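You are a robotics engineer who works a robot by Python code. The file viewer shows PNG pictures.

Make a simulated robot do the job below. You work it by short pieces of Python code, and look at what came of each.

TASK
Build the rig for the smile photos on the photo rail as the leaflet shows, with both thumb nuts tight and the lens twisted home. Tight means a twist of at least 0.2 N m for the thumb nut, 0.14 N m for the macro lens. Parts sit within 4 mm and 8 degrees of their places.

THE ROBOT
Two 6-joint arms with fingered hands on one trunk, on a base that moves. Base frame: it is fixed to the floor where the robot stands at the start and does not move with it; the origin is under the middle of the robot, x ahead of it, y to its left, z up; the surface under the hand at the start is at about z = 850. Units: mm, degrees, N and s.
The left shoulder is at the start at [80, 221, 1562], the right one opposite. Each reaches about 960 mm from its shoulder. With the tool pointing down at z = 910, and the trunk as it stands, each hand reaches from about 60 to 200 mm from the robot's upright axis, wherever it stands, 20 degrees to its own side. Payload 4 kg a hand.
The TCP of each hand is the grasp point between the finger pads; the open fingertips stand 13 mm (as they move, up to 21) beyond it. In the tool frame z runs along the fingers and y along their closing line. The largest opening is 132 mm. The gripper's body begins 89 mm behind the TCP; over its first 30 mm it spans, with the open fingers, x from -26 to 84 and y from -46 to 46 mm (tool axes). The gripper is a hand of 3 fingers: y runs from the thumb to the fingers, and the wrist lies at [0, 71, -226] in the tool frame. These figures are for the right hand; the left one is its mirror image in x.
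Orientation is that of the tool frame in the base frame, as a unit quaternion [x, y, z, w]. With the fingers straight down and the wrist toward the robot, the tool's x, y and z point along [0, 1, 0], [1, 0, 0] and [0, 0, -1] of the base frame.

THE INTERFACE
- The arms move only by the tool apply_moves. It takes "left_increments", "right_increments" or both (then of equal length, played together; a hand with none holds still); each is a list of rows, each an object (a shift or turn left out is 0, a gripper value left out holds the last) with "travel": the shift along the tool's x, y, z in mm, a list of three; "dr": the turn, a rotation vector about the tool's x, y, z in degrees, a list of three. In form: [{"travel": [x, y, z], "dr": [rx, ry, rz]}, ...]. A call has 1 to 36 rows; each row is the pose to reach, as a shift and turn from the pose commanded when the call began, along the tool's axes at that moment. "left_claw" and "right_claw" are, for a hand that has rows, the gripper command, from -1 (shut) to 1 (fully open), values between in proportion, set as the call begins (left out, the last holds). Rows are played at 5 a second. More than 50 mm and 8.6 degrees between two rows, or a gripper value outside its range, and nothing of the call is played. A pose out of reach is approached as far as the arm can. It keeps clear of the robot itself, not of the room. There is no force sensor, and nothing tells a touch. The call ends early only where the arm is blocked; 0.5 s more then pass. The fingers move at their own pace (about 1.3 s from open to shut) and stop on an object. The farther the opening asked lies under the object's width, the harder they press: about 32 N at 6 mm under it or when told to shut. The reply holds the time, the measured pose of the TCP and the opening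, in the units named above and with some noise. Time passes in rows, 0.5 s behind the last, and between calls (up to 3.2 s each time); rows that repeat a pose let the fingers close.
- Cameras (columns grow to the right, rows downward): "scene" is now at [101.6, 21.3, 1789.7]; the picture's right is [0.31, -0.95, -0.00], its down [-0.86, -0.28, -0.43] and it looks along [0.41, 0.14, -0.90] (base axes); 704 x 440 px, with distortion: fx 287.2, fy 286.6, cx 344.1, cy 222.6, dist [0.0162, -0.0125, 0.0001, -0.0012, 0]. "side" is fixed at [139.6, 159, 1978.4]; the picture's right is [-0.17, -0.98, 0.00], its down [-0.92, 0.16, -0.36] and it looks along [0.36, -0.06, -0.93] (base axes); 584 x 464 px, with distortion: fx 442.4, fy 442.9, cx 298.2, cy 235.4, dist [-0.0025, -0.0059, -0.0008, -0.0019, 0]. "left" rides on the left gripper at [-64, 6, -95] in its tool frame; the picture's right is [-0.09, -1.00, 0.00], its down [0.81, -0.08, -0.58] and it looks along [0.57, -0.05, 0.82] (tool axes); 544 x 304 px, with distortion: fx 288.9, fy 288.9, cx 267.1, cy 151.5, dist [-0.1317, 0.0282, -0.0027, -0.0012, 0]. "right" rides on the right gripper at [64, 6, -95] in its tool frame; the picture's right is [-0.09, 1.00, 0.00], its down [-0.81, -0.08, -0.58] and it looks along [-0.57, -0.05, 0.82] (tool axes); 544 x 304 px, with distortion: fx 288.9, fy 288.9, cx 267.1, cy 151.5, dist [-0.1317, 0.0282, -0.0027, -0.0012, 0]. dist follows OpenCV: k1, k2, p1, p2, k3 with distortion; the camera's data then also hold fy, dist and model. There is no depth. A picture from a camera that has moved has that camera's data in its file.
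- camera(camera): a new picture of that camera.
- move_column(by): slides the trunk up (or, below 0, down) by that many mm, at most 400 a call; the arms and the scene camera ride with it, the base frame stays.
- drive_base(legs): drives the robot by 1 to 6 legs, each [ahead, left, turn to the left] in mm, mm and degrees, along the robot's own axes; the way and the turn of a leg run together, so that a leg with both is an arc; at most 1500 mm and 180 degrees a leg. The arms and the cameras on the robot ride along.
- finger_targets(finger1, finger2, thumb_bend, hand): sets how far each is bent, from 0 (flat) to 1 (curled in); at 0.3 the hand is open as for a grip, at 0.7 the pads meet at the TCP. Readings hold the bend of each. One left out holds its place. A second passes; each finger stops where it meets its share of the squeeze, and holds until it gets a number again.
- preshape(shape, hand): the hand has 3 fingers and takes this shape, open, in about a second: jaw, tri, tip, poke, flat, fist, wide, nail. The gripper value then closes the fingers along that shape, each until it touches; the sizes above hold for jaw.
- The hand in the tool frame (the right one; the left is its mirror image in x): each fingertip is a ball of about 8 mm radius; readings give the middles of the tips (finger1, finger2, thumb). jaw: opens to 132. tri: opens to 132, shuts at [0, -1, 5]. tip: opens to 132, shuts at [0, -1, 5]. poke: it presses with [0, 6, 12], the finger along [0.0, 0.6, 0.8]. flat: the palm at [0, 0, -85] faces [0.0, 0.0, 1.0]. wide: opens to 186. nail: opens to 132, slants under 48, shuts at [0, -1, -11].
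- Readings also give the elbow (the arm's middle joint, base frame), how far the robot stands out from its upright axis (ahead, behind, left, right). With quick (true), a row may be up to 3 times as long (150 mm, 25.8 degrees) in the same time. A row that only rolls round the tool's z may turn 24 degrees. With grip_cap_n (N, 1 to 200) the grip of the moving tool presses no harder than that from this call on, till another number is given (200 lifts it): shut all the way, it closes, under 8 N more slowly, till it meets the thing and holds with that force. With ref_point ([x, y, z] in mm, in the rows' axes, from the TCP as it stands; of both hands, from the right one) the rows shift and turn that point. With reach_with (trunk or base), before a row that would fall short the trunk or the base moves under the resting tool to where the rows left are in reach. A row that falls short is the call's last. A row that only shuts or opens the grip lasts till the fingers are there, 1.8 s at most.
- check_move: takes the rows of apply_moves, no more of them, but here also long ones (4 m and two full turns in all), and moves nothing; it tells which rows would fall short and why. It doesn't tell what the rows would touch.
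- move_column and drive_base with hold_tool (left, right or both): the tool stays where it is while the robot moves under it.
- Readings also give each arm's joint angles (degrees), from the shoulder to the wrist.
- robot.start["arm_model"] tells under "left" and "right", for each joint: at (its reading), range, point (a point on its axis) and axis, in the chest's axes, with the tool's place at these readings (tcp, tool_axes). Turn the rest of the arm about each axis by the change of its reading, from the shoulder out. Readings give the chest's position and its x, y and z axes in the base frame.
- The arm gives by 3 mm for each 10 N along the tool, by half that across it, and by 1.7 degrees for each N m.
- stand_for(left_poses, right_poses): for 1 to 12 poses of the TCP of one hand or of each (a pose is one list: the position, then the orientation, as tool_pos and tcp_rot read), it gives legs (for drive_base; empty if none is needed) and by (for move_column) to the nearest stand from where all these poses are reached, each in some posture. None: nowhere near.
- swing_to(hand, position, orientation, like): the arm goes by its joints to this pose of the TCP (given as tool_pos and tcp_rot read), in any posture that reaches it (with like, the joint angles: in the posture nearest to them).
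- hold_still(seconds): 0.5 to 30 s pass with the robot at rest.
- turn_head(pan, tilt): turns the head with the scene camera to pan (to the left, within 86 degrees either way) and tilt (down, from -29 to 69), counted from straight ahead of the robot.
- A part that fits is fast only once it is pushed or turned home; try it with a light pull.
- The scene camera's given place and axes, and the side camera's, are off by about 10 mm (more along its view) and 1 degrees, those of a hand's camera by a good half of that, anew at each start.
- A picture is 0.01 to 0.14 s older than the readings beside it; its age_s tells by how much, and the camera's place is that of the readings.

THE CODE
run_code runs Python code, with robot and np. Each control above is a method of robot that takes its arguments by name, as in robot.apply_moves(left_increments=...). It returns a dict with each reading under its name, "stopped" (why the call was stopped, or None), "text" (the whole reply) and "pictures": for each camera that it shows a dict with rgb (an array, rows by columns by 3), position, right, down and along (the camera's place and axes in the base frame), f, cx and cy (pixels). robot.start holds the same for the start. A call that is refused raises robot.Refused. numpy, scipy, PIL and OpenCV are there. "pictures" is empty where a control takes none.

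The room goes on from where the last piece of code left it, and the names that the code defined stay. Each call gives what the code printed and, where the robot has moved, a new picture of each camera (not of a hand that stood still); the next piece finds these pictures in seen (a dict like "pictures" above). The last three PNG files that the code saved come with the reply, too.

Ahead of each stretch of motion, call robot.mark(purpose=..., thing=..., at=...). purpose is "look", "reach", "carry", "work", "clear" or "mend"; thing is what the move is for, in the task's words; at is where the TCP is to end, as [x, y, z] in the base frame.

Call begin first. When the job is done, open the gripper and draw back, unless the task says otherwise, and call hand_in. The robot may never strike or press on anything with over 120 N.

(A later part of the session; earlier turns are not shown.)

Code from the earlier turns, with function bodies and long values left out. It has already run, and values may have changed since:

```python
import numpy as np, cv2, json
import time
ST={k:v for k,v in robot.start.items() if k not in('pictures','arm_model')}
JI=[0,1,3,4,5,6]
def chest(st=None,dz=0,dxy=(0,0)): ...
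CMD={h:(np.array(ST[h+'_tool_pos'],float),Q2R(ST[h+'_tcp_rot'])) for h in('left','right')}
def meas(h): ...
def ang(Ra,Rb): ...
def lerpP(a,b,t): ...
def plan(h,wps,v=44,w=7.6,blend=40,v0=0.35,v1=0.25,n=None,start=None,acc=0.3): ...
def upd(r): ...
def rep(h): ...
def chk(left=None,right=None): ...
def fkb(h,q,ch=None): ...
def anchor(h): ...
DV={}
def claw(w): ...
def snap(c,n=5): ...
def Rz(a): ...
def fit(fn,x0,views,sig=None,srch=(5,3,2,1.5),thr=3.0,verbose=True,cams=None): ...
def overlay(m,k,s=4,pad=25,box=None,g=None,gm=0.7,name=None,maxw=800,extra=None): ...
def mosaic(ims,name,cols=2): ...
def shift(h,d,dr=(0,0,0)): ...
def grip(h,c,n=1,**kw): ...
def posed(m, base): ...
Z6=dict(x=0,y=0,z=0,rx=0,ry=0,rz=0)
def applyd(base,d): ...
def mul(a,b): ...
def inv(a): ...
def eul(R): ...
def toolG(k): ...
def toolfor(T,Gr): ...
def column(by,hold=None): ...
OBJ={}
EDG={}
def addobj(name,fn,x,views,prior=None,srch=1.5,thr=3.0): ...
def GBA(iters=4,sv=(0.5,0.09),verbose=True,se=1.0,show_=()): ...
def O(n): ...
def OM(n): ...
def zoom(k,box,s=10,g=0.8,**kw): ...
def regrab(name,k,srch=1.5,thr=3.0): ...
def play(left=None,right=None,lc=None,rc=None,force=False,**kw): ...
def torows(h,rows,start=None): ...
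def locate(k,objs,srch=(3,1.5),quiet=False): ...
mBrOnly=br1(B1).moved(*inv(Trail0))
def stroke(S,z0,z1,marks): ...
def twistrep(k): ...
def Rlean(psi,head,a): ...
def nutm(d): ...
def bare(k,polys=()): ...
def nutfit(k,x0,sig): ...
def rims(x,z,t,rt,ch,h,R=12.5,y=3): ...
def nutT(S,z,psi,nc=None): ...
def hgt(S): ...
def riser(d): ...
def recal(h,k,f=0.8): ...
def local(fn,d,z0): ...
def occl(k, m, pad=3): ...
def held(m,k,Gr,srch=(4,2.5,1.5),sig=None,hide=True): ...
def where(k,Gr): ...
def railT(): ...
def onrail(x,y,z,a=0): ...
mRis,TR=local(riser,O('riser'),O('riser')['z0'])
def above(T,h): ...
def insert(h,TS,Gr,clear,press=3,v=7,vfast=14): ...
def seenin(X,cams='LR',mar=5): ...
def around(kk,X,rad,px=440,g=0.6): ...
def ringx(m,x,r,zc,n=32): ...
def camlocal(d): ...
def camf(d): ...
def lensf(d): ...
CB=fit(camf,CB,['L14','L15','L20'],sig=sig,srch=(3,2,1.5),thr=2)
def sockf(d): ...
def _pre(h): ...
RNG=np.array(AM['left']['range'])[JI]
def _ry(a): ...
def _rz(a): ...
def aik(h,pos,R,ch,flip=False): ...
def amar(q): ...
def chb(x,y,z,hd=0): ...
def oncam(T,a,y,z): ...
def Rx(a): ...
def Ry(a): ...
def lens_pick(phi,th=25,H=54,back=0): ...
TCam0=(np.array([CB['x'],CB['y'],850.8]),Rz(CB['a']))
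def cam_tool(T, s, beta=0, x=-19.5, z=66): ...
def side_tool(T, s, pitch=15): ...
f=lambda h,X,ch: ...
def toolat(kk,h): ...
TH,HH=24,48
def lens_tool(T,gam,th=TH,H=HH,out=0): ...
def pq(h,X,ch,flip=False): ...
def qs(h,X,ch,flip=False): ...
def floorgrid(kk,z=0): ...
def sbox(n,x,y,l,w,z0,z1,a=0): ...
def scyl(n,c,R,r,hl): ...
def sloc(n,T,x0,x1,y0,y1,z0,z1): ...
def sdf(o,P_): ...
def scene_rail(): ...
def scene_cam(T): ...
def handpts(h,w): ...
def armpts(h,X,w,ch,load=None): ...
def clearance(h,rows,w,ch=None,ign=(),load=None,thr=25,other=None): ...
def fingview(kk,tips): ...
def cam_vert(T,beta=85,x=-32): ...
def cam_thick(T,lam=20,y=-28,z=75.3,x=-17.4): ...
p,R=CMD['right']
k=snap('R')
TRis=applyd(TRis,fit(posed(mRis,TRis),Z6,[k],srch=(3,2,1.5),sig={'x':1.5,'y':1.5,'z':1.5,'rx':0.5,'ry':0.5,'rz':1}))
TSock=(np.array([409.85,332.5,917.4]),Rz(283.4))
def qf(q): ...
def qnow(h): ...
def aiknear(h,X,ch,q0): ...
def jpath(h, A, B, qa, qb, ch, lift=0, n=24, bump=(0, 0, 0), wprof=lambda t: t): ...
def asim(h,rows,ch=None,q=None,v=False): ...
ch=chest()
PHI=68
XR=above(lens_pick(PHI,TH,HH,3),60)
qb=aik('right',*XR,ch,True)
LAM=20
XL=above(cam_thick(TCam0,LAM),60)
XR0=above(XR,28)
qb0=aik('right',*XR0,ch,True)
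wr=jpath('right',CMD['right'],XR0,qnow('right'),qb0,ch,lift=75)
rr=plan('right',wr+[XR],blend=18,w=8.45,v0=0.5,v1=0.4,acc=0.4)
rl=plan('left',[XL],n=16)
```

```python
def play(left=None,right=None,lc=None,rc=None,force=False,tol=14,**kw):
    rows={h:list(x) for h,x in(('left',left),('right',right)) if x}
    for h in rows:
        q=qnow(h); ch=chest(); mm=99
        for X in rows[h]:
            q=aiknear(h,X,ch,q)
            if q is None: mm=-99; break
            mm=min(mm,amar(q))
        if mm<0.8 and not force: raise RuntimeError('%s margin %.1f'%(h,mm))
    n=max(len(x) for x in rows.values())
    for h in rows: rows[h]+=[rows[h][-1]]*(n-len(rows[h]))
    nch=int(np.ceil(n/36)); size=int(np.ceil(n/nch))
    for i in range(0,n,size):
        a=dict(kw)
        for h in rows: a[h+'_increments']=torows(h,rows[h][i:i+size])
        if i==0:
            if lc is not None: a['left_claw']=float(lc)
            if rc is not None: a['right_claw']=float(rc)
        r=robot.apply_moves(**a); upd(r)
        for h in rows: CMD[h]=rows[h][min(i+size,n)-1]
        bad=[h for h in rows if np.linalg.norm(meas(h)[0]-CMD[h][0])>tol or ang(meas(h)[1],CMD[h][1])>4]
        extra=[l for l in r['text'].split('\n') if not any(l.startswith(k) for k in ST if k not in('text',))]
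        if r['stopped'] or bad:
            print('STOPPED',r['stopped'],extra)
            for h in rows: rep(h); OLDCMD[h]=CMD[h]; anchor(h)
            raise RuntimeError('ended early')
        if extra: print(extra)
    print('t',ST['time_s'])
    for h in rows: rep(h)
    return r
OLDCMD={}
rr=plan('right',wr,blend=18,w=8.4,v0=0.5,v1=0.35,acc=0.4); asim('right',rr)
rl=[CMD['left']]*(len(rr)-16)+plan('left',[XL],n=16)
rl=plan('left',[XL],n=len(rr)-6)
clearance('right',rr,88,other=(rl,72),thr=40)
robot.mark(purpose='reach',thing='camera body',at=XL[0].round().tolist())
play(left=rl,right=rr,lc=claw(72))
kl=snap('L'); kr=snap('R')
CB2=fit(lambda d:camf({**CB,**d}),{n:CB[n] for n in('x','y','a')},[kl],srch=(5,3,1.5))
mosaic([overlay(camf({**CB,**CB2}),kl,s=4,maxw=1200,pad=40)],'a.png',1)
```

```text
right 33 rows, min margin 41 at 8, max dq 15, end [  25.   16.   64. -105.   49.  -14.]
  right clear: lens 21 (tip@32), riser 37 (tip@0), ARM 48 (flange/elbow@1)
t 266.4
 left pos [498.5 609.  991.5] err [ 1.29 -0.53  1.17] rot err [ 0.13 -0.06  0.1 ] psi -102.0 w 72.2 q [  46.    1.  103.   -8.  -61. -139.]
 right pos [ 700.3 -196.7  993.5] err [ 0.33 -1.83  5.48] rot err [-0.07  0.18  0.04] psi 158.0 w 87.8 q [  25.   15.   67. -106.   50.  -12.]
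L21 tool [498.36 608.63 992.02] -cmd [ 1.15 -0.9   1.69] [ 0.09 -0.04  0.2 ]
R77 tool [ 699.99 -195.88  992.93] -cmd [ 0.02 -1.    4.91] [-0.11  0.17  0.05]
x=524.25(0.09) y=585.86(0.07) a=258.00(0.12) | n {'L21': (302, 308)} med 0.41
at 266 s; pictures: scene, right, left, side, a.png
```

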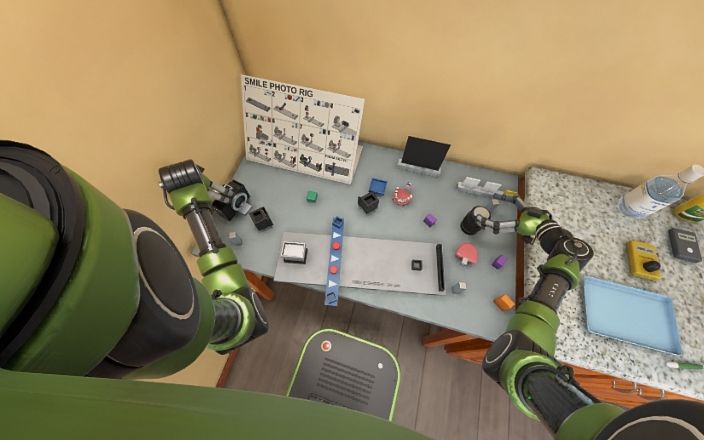

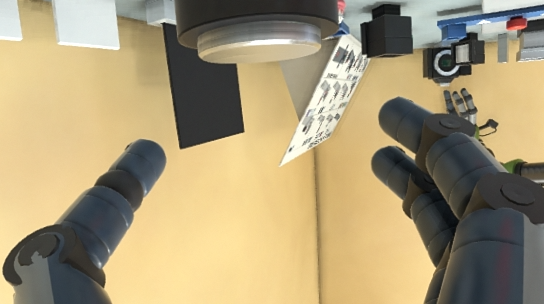

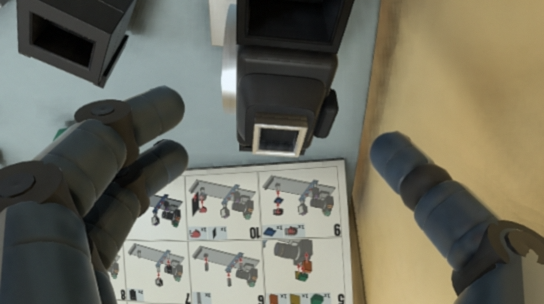

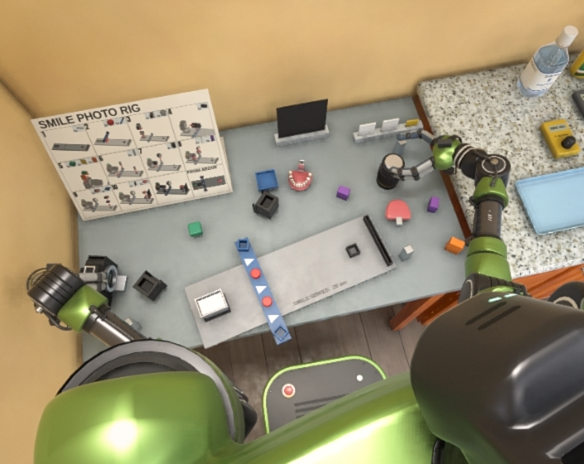

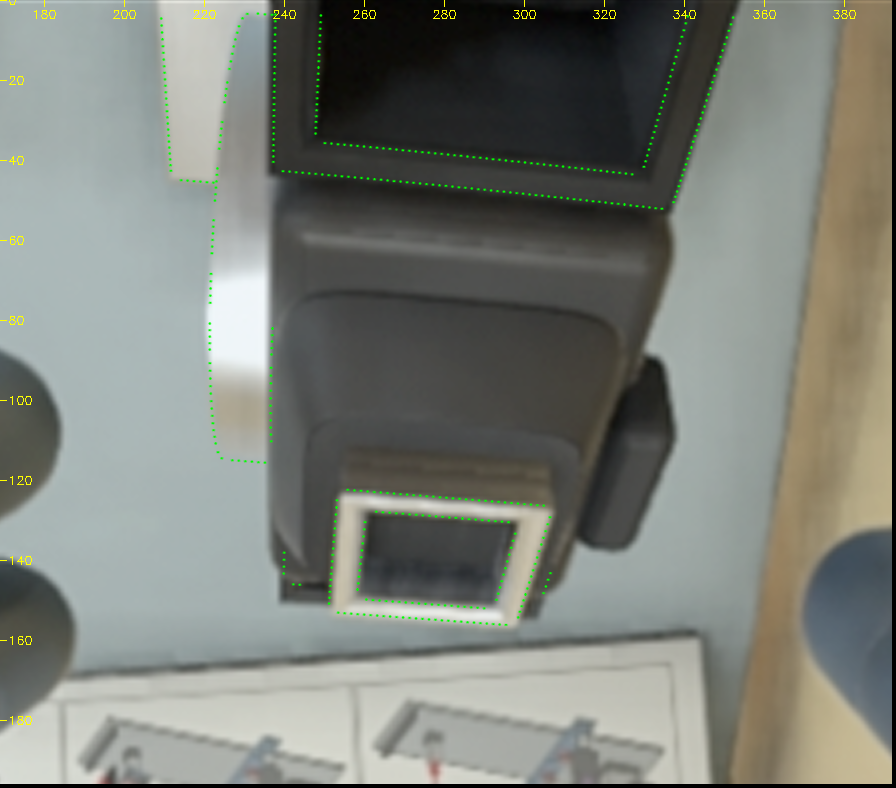

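```python
kl=snap('L'); kr=snap('R'); rep('right'); print(ST['chest position'],ST['time_s'])
CBn={**CB,**CB2}
pr={n:(v_,1.5) for n,v_ in CB.items() if n not in('x','y','a')}; pr.update(qw=(40,0.3),qh=(10,0.3),bz0=(10,0.5),cz=(82,4))
addobj('cam',camf,CB,['L14','L15','L20'],prior=pr,thr=2)
OBJ['cam'][1]=dict(CBn); regrab('cam',kl,1.5,2); regrab('cam','L21',1.5,2); OBJ['cam'][1]=dict(CB)
t0=time.time(); GBA(3,verbose=False)
for kk in['L14','L15','L20','L21',kl]: regrab('cam',kk,1.5,2)
GBA(3,show_=['cam']); print(time.time()-t0)
CB=dict(O('cam')); print({kk:DV[kk].round(2) for kk in['L14','L15','L20','L21',kl]})
mosaic([overlay(camf(CB),kl,s=4,maxw=900,pad=20),overlay(camf(CB),'L14',s=5,box=(370,40,544,220),maxw=900)],'a.png',2)
```

```text
L22 tool [498.36 608.63 992.02] -cmd [ 1.15 -0.9   1.69] [ 0.09 -0.04  0.2 ]
R78 tool [ 699.99 -195.88  992.93] -cmd [ 0.02 -1.    4.91] [-0.11  0.17  0.05]
 right pos [ 700.3 -196.7  993.5] err [ 0.33 -1.83  5.48] rot err [-0.07  0.18  0.04] psi 158.0 w 87.8 q [  25.   15.   67. -106.   50.  -12.]
[59.4, 56.6, 1529.6] 266.4
left [-5.02 -3.08  8.96 -0.15  0.09  0.15] +- [0.26 0.34 0.42 0.05 0.05 0.05]
right [-1.55 -5.2  -0.64  0.1   0.21 -0.55] +- [0.36 0.4  0.49 0.07 0.08 0.07]
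side [  2.7  -10.29  -6.18  -0.49  -0.43  -0.44] +- [3.08 4.49 1.11 0.22 0.15 0.05]
scene [ 1.8  -5.11  8.3   0.35 -0.29 -0.16] +- [3.61 3.53 1.43 0.21 0.21 0.1 ]
worst [(('nutR', 'R2'), np.float64(0.55)), (('br0', 'C4'), np.float64(0.45)), (('p2', 'R2'), np.float64(0.37)), (('p2', 'R0'), np.float64(0.35))]
cam x=522.43(0.41) y=586.37(0.35) a=258.22(0.13) qw=40.01(0.24) qh=10.13(0.27) xf=3.94(0.18) xb=-42.75(0.26) b0=-66.64(0.23) b1=-36.49(0.20) bz0=10.27(0.43) bz=87.28(0.40) bli=36.78(0.20) bwi=20.72(0.23) cx=-20.98(0.34) cl=46.47(0.45) c0=38.85(0.48) c1=50.37(0.54) cz=81.96(1.01) cli=38.95(0.77) cwi=4.42(0.25) hx=-19.19(0.19) ho=25.25(0.14) hi=18.49(0.16) hz=113.27(0.32) rx=11.98(0.15) ro=33.22(0.17) ri=24.39(0.35) rz=53.62(0.37)
1.3240773677825928
{'L14': array([-0.68,  0.59, -0.12, -0.07, -0.07, -0.02]), 'L15': array([ 0.14,  0.04, -0.12,  0.03,  0.01,  0.01]), 'L20': array([-0.3 ,  0.08,  0.04, -0.01, -0.04, -0.01]), 'L21': array([ 0.28, -0.64, -0.08,  0.05,  0.02, -0.  ]), 'L22': array([ 0.27, -0.64, -0.08,  0.05,  0.02, -0.  ])}
at 266 s; pictures: a.png
```

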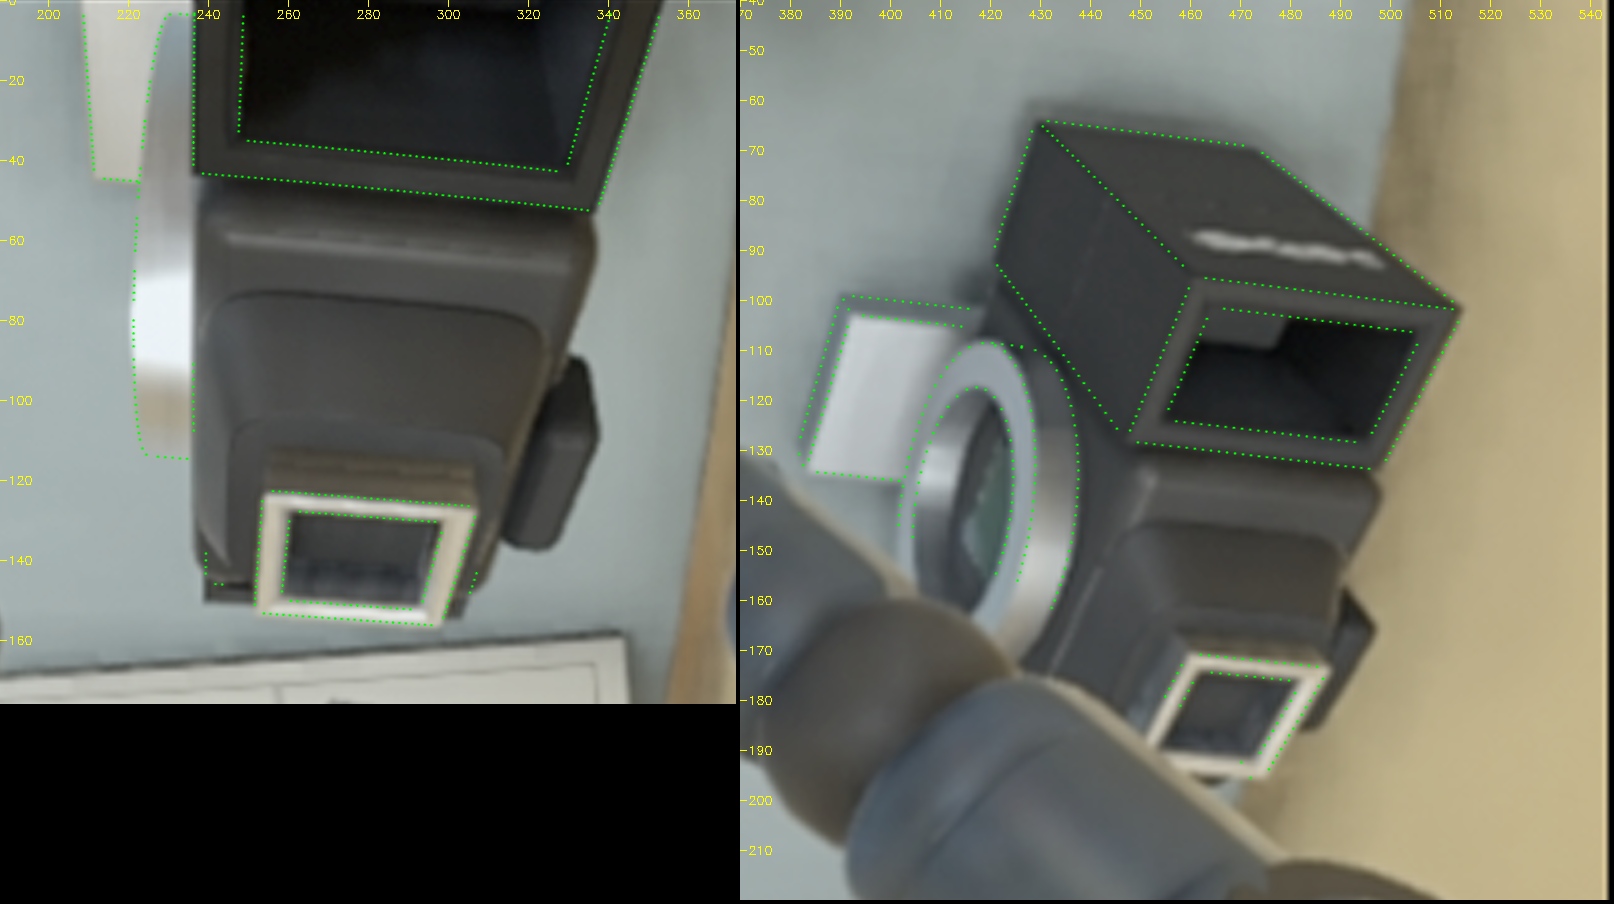

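```python
del EDG[('cam','L22')]
recal('left','L21',0.85); recal('right','R77',0.9)
TCam0=(np.array([CB['x'],CB['y'],850.8]),Rz(CB['a'])); mCam=camlocal(CB)
XG=cam_thick(TCam0,LAM); rl=plan('left',[XG],v=22,v1=0.3)
robot.mark(purpose='reach',thing='camera body',at=XG[0].round().tolist())
play(left=rl)
grip('left',-1)
k=snap('L'); GC=held(mCam,k,mul(inv(toolG(k)),TCam0)); where(k,GC); print(TCam0[0],CB['a'])
mosaic([overlay(mCam.moved(*mul(toolG(k),GC)),k+'h',s=3,box=(0,0,544,304),maxw=1700)],'a.png',1)
```

```text
t 267.8
 left pos [496.3 609.5 930.3] err [-0.76  0.06 -0.03] rot err [ 0.13 -0.06 -0.21] psi -102.0 w 72.2 q [  46.    1.   94.   -9.  -51. -138.]
t 269.6
 left pos [496.4 609.5 929.8] err [-0.66  0.06 -0.53] rot err [ 0.13 -0.06 -0.21] psi -102.0 w 47.4 q [  46.    1.   94.   -9.  -51. -138.]
  tips [[-11.7, 26.4, 4.8], [12.3, 33.3, 5.3], [-0.9, -32.4, 2.2]] [0.59, 0.54, 0.55]
L23 tool [496.21 609.75 930.21] -cmd [-0.85  0.32 -0.12] [ 0.15 -0.08 -0.04]
x=-0.68(0.14) y=0.91(0.12) z=0.31(0.06) rx=0.13(0.08) ry=0.29(0.07) rz=0.46(0.09) | n {'L23h': (393, 461)} med 0.26
  part [521.74 587.28 851.11] [-101.32    0.07   -0.31]
[522.43 586.37 850.8 ] 258.2246283693012
at 270 s; pictures: scene, left, side, a.png
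```

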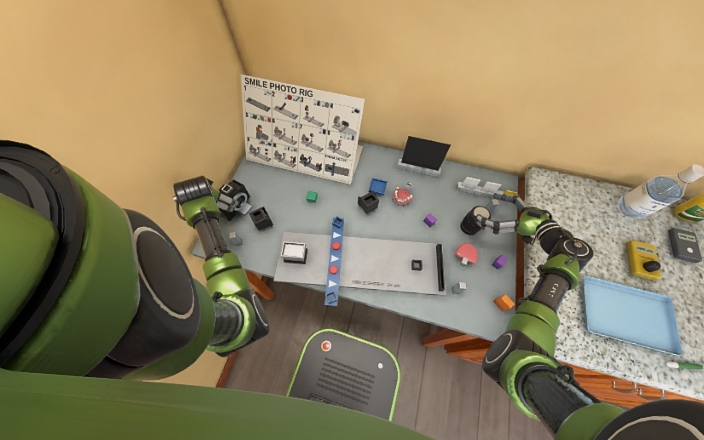

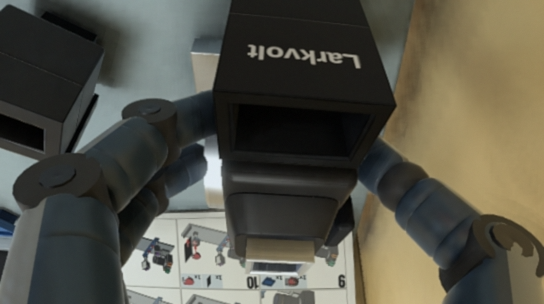

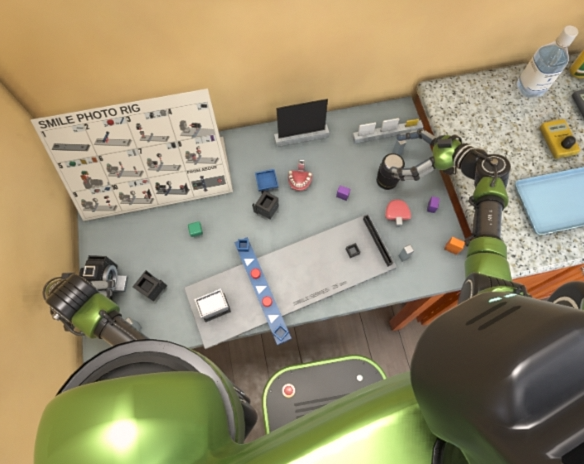

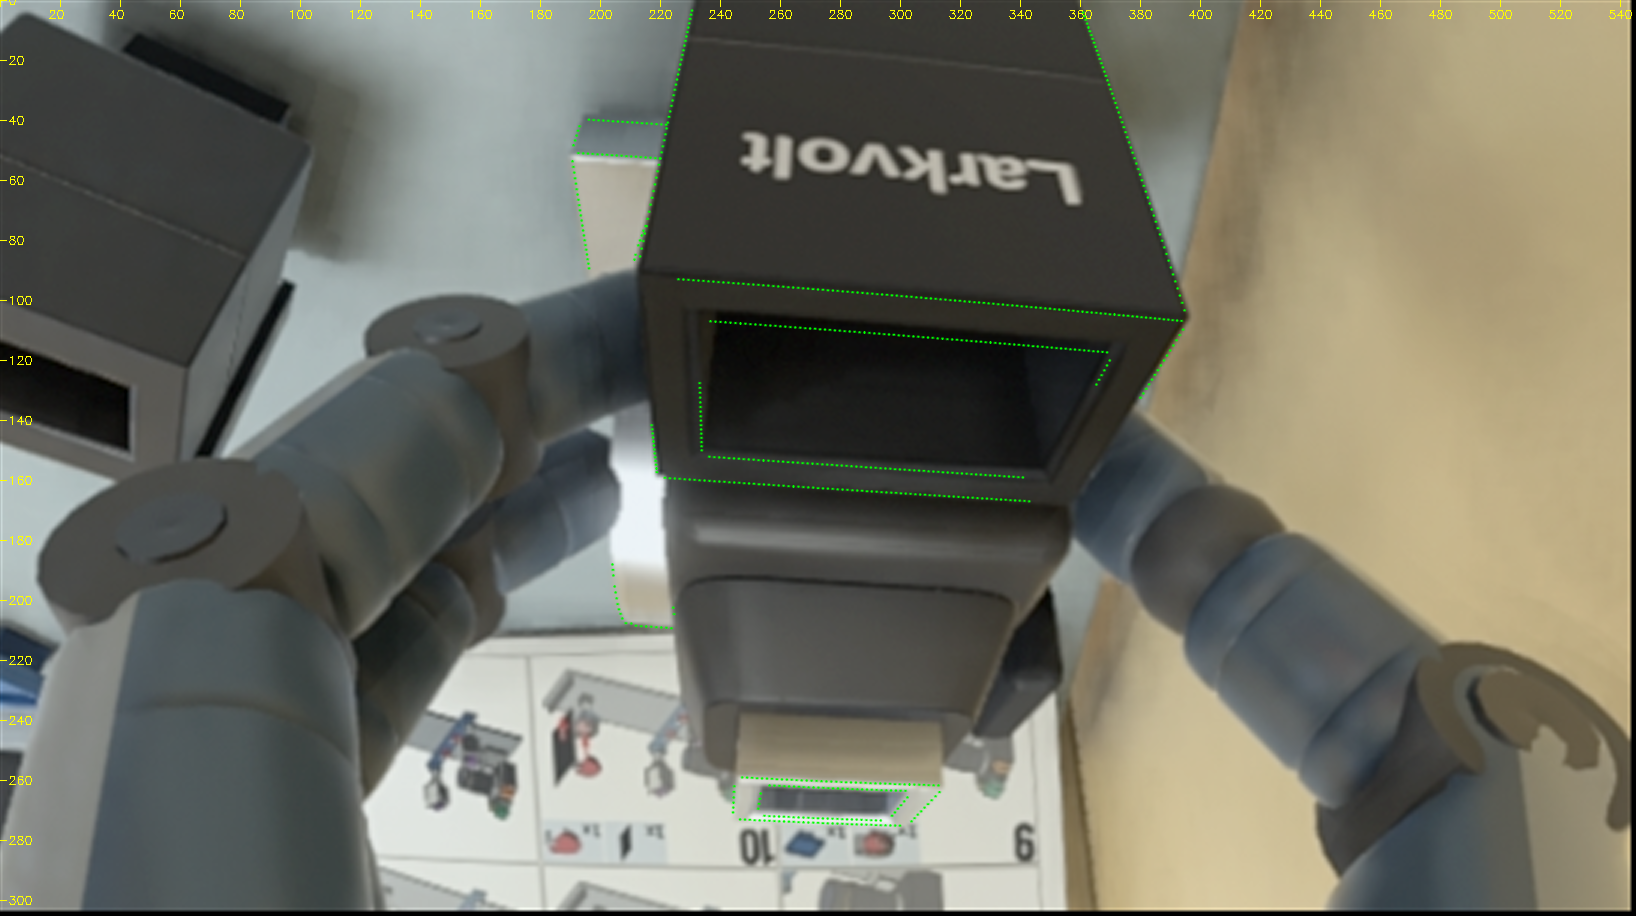

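```python
def loadpts(m,Gr,step=8):
    P_=[]
    for a,b in m.seg:
        n=max(2,int(np.linalg.norm(b-a)/step)+1); P_+=[a+(b-a)*t for t in np.linspace(0,1,n)]
    return np.array(P_)@Gr[1].T+Gr[0]
CAMP=('cam','hump','shoe','qr','ring')
XH=toolfor(above(TSock,10.5+12),GC); p,R=CMD['left']
w1=(p+[-4,-6,88],R); w2=lerpP((p+[0,0,116],R),above(XH,27),0.35); w3=above(XH,22)
rl=plan('left',[w1,w2,w3,XH],v=34,blend=35,v0=0.25,v1=0.2,acc=0.22); asim('left',rl)
clearance('left',rl,47,ign=CAMP,load=loadpts(mCam,GC),thr=30)
r=chk(left=rl)
```

```text
left 15 rows, min margin 10 at 11, max dq 9, end [ -7. -31. 134. -45. -98. -71.]
  left clear: table 9 (load@0), riser 12 (load@14), flashA 26 (load@3)
left hand would fall short: row 10, 11, 12, 13, 14, 15 (row 10: the arm would meet the robot's body; short by 8.0 mm and 1.0 degrees; another posture of the arm reaches the last pose; with reach_with the robot looks for a place from which the rows are in reach)
left fingertips at the last pose, as now bent (base frame): [[372.0, 314.0, 1010.0], [396.0, 313.0, 1018.0], [369.0, 375.0, 1016.0]]
at 270 s; pictures: scene, side
```

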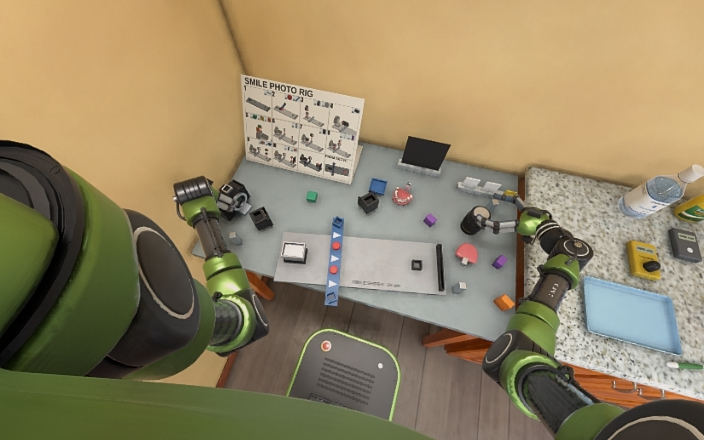

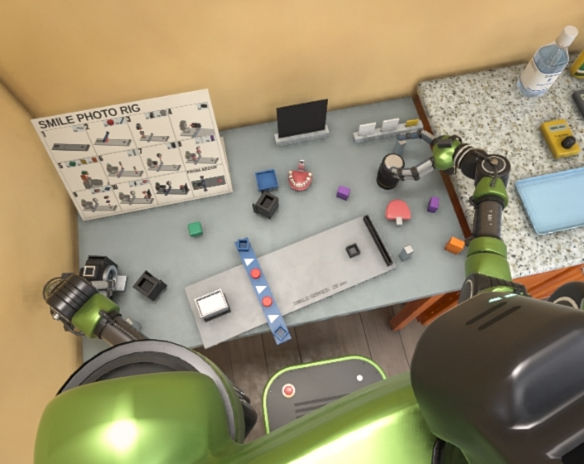

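```python
def probe(h,wps,start=None):
    r=robot.check_move(**{h+'_increments':torows(h,wps)}); l=r['text'].split('\n')[0]
    return 'ok' if l.startswith('every') else l[l.find('short:')+7:][:150]
for d_ in[(0,0,0),(-20,0,0),(-40,0,0),(-60,0,0),(0,-40,0),(0,-80,0),(0,0,55),(0,0,-50),(0,60,0),(0,140,0),(-30,140,0),(-60,140,30)]:
    d_=np.array(d_,float); X=(XH[0]-d_,XH[1]); ch=chest(); q=aik('left',*X,ch)
    print(d_,q.round(),probe('left',[w1,lerpP(w1,X,0.5),above(X,15),above(X,-25)]))
```

```text
[0. 0. 0.] [ -7. -31. 134. -45. -98. -71.] row 3, 4 (row 3: the arm would meet the robot's body; short by 102.0 mm and 9.0 degrees; another posture of the arm reaches the last pose; with reach_
[-20.   0.   0.] [ -6. -27. 132. -45. -98. -73.] ok
[-40.   0.   0.] [ -6. -24. 130. -45. -99. -74.] ok
[-60.   0.   0.] [ -5. -20. 128. -45. -99. -75.] ok
[  0. -40.   0.] [  6. -31. 134. -43. -89. -80.] row 3, 4 (row 3: the arm would meet the robot's body; short by 75.0 mm and 7.0 degrees; another posture of the arm reaches the last pose; with reach_w
[  0. -80.   0.] [ 17. -29. 133. -39. -82. -89.] row 3, 4 (row 3: the arm would meet the robot's body; short by 46.0 mm and 5.0 degrees; no clear posture reaches the last pose from here; it does with
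[ 0.  0. 55.] [ -7. -31. 125. -44. -91. -65.] row 3, 4 (row 3: the arm would meet the robot's body; short by 108.0 mm and 9.0 degrees; another posture of the arm reaches the last pose; with reach_
[  0.   0. -50.] [  -7.  -29.  141.  -46. -104.  -78.] row 3 (row 3: the arm would meet the robot's body; short by 96.0 mm and 8.0 degrees; another posture of the arm reaches the last pose; with reach_with
[ 0. 60.  0.] [ -24.  -28.  132.  -46. -111.  -60.] ok
[  0. 140.   0.] [ -42.  -20.  127.  -46. -124.  -49.] row 3, 4 (row 3: joint 5 at its end (1 is at the shoulder); short by 48.0 mm and 2.0 degrees; the last pose is in reach with the trunk moved by 50.0 m
[-30. 140.   0.] [ -37.  -17.  125.  -47. -122.  -53.] row 3, 4 (row 3: joint 5 at its end (1 is at the shoulder); short by 41.0 mm and 3.0 degrees; the last pose is in reach with the trunk moved by 50.0 m
[-60. 140.  30.] [ -34.  -13.  117.  -46. -116.  -52.] row 3 (row 3: joint 5 at its end (1 is at the shoulder); short by 16.0 mm and 1.0 degrees; another posture of the arm reaches the last pose; with reac
at 270 s; pictures: scene, side
```

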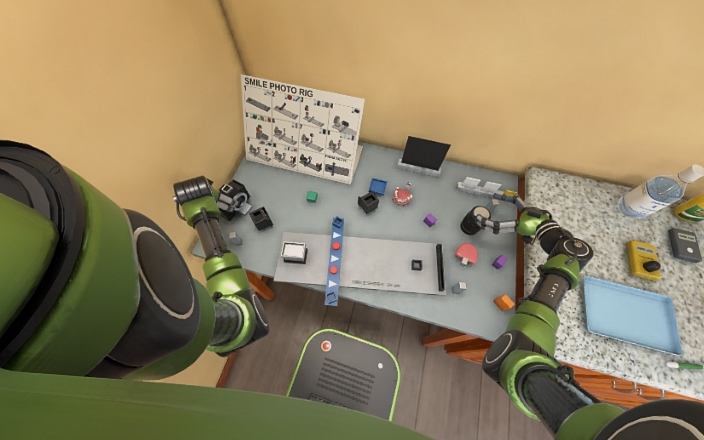

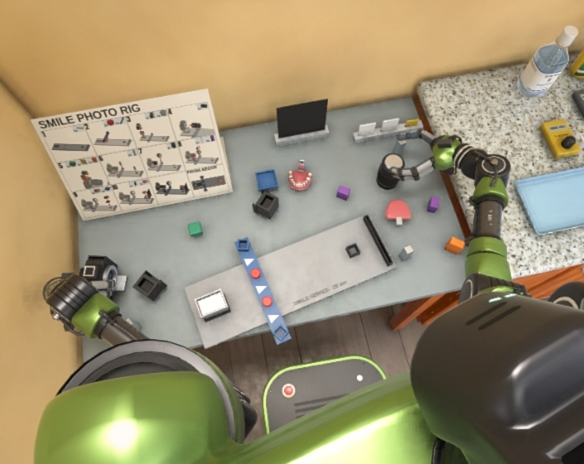

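```python
import re
def firstshort(h,wps):
    r=robot.check_move(**{h+'_increments':torows(h,wps)}); l=r['text'].split('\n')[0]
    if l.startswith('every'): return None,''
    m=re.search(r'\(row (\d+): ([^;]*)',l); return int(m.group(1))-1,m.group(2)
ch=chest(); LIM={}
for q1 in(-45,-30,-15,0,15,30,45,60,75):
    out=[]
    for q4 in(100,130):
        qs_=[np.array([q1,q2,q4,-10,-50,-135.]) for q2 in np.arange(4,-50,-2.)]
        i,why=firstshort('left',[fkb('left',qf(qnow('left')+(qs_[0]-qnow('left'))*t),ch) for t in(0.33,0.66)]+[fkb('left',qf(q),ch) for q in qs_])
        out.append((q4,None if i is None else qs_[max(i-2,0)][1],why[:30]))
    print(q1,out)
```

```text
-45 [(100, None, ''), (130, None, '')]
-30 [(100, None, ''), (130, None, '')]
-15 [(100, None, ''), (130, None, '')]
0 [(100, None, ''), (130, None, '')]
15 [(100, np.float64(-26.0), "the arm would meet the robot's"), (130, np.float64(-26.0), "the arm would meet the robot's")]
30 [(100, np.float64(-24.0), "the arm would meet the robot's"), (130, np.float64(-24.0), "the arm would meet the robot's")]
45 [(100, np.float64(-24.0), "the arm would meet the robot's"), (130, np.float64(-24.0), "the arm would meet the robot's")]
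60 [(100, np.float64(-32.0), "the arm would meet the robot's"), (130, np.float64(-32.0), "the arm would meet the robot's")]
75 [(100, np.float64(-48.0), 'joint 1 at its end (1 is at th'), (130, None, '')]
at 270 s; pictures: scene, side
```

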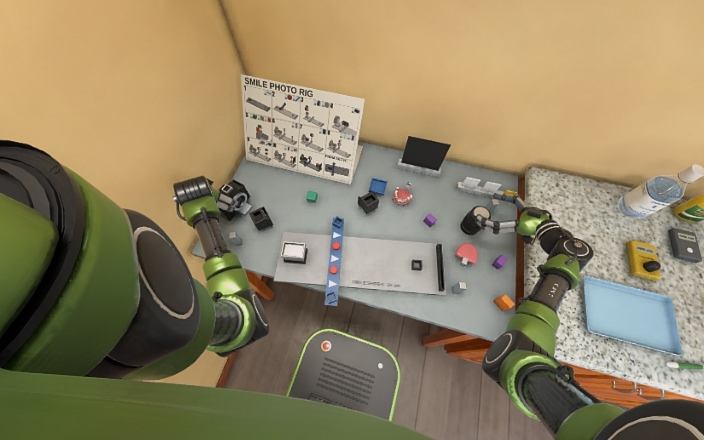

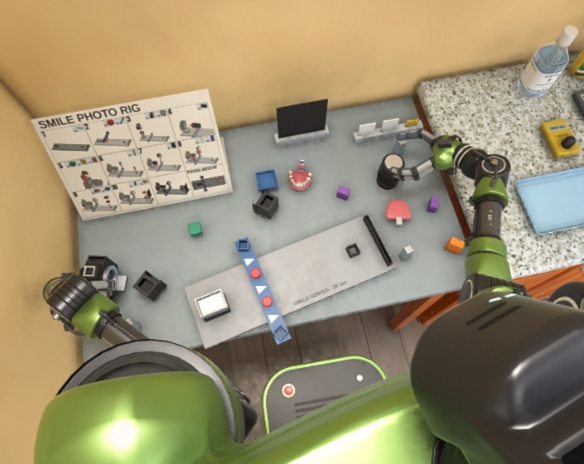

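```python
def amar(q):
    if q is None: return -99
    body=q[1]+np.interp(q[0],[0,8,15,28,48,60,70],[60,26,24,22,22,30,45])
    return min(np.min(q-RNG[:,0]),np.min(RNG[:,1]-q),(q[2]-15),body)
w2=lerpP((p+[0,0,116],R),above(XH,27),0.4); w2=(w2[0]+[22,0,0],w2[1]); w2b=lerpP((p+[0,0,116],R),above(XH,24),0.8); w2b=(w2b[0]+[42,-12,0],w2b[1]); w3=(XH[0]+[14,-2,16],XH[1])
rl=plan('left',[w1,w2,w2b,w3,XH],v=34,blend=35,v0=0.25,v1=0.2,acc=0.22); asim('left',rl,v=True)
clearance('left',rl,47,ign=CAMP,load=loadpts(mCam,GC),thr=30)
i,why=firstshort('left',rl); print(i,why)
if i is None:
    robot.mark(purpose='carry',thing='camera body',at=toolfor(TSock,GC)[0].round().tolist())
    play(left=rl)
    k=snap('L'); GC=held(mCam,k,GC); T=where(k,GC)
    mosaic([overlay(mRis.moved(*TRis),k,s=3,box=(0,0,544,304),maxw=1700,extra=mCam.moved(*T))],'a.png',1)
```

```text
[497. 609. 938.] [  45.    1.   94.   -9.  -52. -137.]
[496. 608. 953.] [  45.    1.   97.   -9.  -54. -137.]
[495. 606. 975.] [  45.    1.  101.   -9.  -58. -138.]
[ 493.  601. 1003.] [  45.    1.  106.   -9.  -63. -138.]
[ 488.  580. 1024.] [  43.   -2.  112.  -12.  -67. -134.]
[ 481.  550. 1033.] [  39.   -5.  117.  -17.  -71. -128.]
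[ 475.  520. 1041.] [  34.   -8.  121.  -21.  -74. -122.]
[ 468.  490. 1045.] [  29.  -11.  125.  -26.  -77. -115.]
[ 461.  459. 1045.] [  23.  -14.  128.  -31.  -81. -108.]
[ 453.  428. 1044.] [  17.  -17.  129.  -35.  -85. -100.]
[ 444.  398. 1043.] [  9. -19. 131. -39. -89. -93.]
[ 427.  372. 1041.] [  3. -22. 133. -42. -94. -85.]
[ 407.  354. 1037.] [ -2. -25. 134. -44. -97. -79.]
[ 391.  343. 1032.] [ -6. -28. 135. -45. -99. -74.]
[ 381.  342. 1024.] [ -7. -30. 134. -45. -99. -72.]
[ 377.  342. 1019.] [ -7. -31. 134. -45. -98. -71.]
  left 16 rows, min margin 6 at 10, max dq 8, end [ -7. -31. 134. -45. -98. -71.]
  left clear: table 8 (load@0), riser 12 (load@15), flashA 26 (load@3)
None 
t 273.9
 left pos [ 376.5  342.4 1018.7] err [-0.32  0.17 -0.12] rot err [0.02 0.06 0.07] psi -77.0 w 47.3 q [ -7. -31. 135. -45. -98. -72.]
L24 tool [ 376.41  342.54 1019.24] -cmd [-0.41  0.31  0.42] [0.1  0.15 0.02]
x=-2.17(0.20) y=-0.98(0.17) z=-0.25(0.08) rx=-1.01(0.10) ry=1.45(0.10) rz=0.95(0.12) | n {'L24h': (281, 456)} med 0.63
  part [407.07 331.99 939.97] [-75.63  -0.49  -1.77]
at 274 s; pictures: scene, left, side, a.png
```

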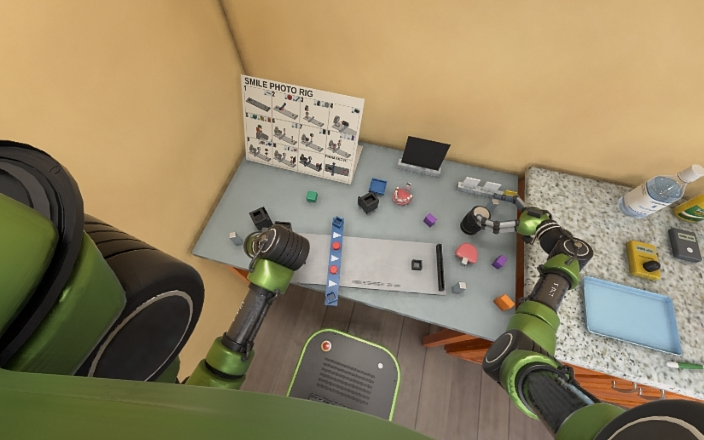

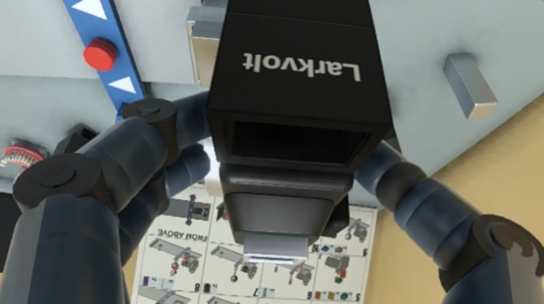

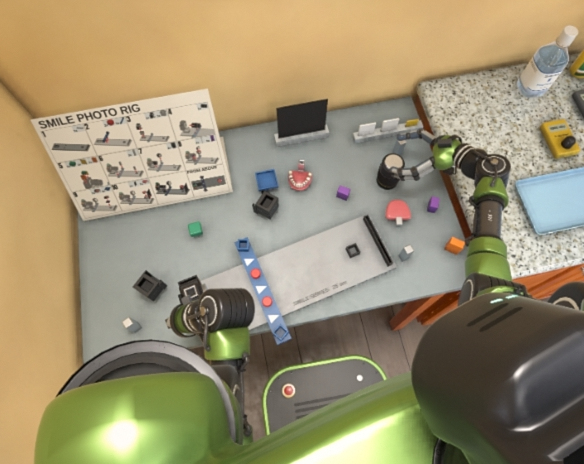

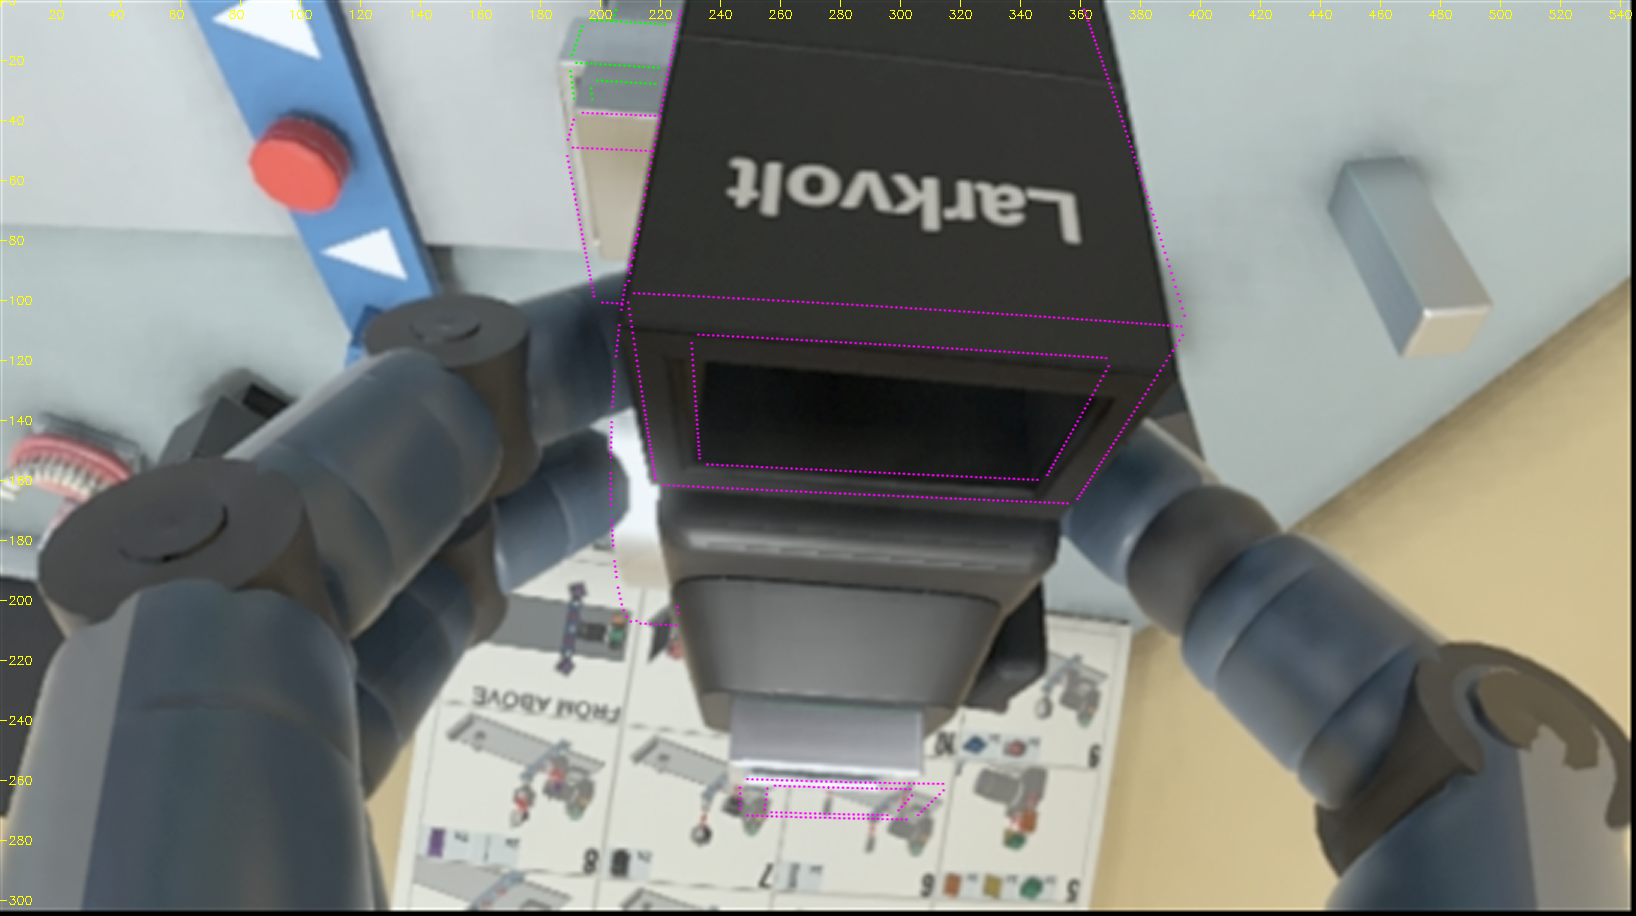

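```python
GC0=held(mCam,'L23',mul(inv(toolG('L23')),TCam0))
def turned(Gr,a,piv=(0,0,4.5)):
    R_=Ry(a); piv=np.array(piv,float); return (R_@(Gr[0]-piv)+piv,R_@Gr[1])
for a_ in(-12,-9,-6,6,9,12):
    print(a_,end=' '); Gt=held(mCam,k,turned(GC0,a_),srch=(6,4,2.5,1.5),sig={'x':4,'y':4,'z':3,'rx':4,'ry':4,'rz':4},hide=False); where(k,Gt)
```

```text
x=-0.68(0.14) y=0.91(0.12) z=0.31(0.06) rx=0.13(0.08) ry=0.29(0.07) rz=0.46(0.09) | n {'L23h': (393, 461)} med 0.26
-12 x=1.59(0.18) y=0.52(0.17) z=-0.67(0.07) rx=1.02(0.10) ry=-1.08(0.07) rz=-0.35(0.14) | n {'L24h': (349, 440)} med 0.56
  part [395.09 329.89 935.29] [-76.92   0.98 -10.83]
-9 x=-0.16(0.13) y=0.57(0.16) z=-0.84(0.07) rx=0.26(0.10) ry=0.77(0.06) rz=0.74(0.15) | n {'L24h': (341, 441)} med 0.50
  part [397.34 330.85 935.87] [-75.84   0.64  -9.8 ]
-6 x=-1.61(0.11) y=0.60(0.14) z=-1.07(0.06) rx=0.89(0.08) ry=1.27(0.05) rz=0.14(0.11) | n {'L24h': (433, 445)} med 0.37
  part [399.87 331.79 936.6 ] [-76.45   1.35  -7.15]
6 x=-3.59(0.26) y=-0.92(0.19) z=-1.46(0.11) rx=-1.10(0.11) ry=2.26(0.15) rz=1.09(0.13) | n {'L24h': (197, 462)} med 0.58
  part [413.12 333.74 942.13] [-75.5   -0.44   3.43]
9 x=-1.59(0.30) y=0.14(0.25) z=0.53(0.12) rx=-0.16(0.14) ry=0.39(0.16) rz=1.05(0.14) | n {'L24h': (183, 465)} med 0.65
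  part [418.71 335.62 946.1 ] [-75.55  -0.01   8.47]
12 x=-2.13(0.34) y=0.03(0.25) z=-1.36(0.14) rx=-0.43(0.14) ry=1.28(0.18) rz=1.19(0.13) | n {'L24h': (189, 474)} med 0.70
  part [421.66 336.29 946.38] [-75.42  -0.08  10.54]
at 274 s; pictures: none, as the robot has not moved
```

```python
Gt=held(mCam,k,turned(GC0,-7),srch=(6,4,2.5,1.5),sig={'x':4,'y':4,'z':3,'rx':4,'ry':4,'rz':4},hide=False)
for i in range(3): Gt=held(mCam,k,Gt,srch=(3,2,1.5),sig={'x':4,'y':4,'z':3,'rx':4,'ry':4,'rz':4})
GC=Gt; T=where(k,GC)
def brnowf(d): return mBrOnly.moved((d['x'],d['y'],0),Rz(d['a']))
d=fit(brnowf,dict(x=440.1,y=207.2,a=284.6),[k],srch=(4,2,1.5))
d=fit(posed(mRis,TRis),Z6,[k],srch=(4,2,1.5),sig={'x':2,'y':2,'z':0.5,'rx':0.1,'ry':0.1,'rz':0.3})
mosaic([overlay(mRis.moved(*TRis),k,s=3,box=(0,0,544,304),maxw=1700,extra=mCam.moved(*T))],'a.png',1)
mosaic([zoom(k,(170,0,240,100),10),overlay(mRis.moved(*TRis),k,s=10,box=(170,0,240,100),maxw=1000,extra=mCam.moved(*T))],'b.png',2)
```

```text
x=-0.29(0.11) y=0.90(0.14) z=-0.72(0.06) rx=1.13(0.08) ry=0.30(0.05) rz=0.10(0.11) | n {'L24h': (432, 443)} med 0.37
x=0.03(0.11) y=0.03(0.13) z=0.06(0.06) rx=0.02(0.08) ry=-0.03(0.06) rz=0.01(0.11) | n {'L24h': (429, 444)} med 0.36
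x=0.01(0.11) y=0.01(0.13) z=0.02(0.06) rx=0.00(0.08) ry=-0.01(0.06) rz=0.00(0.11) | n {'L24h': (429, 444)} med 0.35
x=0.00(0.11) y=-0.00(0.13) z=0.00(0.06) rx=0.00(0.08) ry=-0.00(0.06) rz=-0.00(0.11) | n {'L24h': (429, 444)} med 0.35
  part [399.92 331.82 936.69] [-76.47   1.38  -7.09]
x=439.81(0.22) y=206.82(0.13) a=284.36(0.12) | n {'L24': (295, 311)} med 0.14
x=-0.03(0.40) y=-2.06(0.34) z=0.01(0.49) rx=0.00(0.10) ry=0.00(0.10) rz=0.02(0.30) | n {'L24': (20, 20)} med 0.18
at 274 s; pictures: a.png, b.png
```

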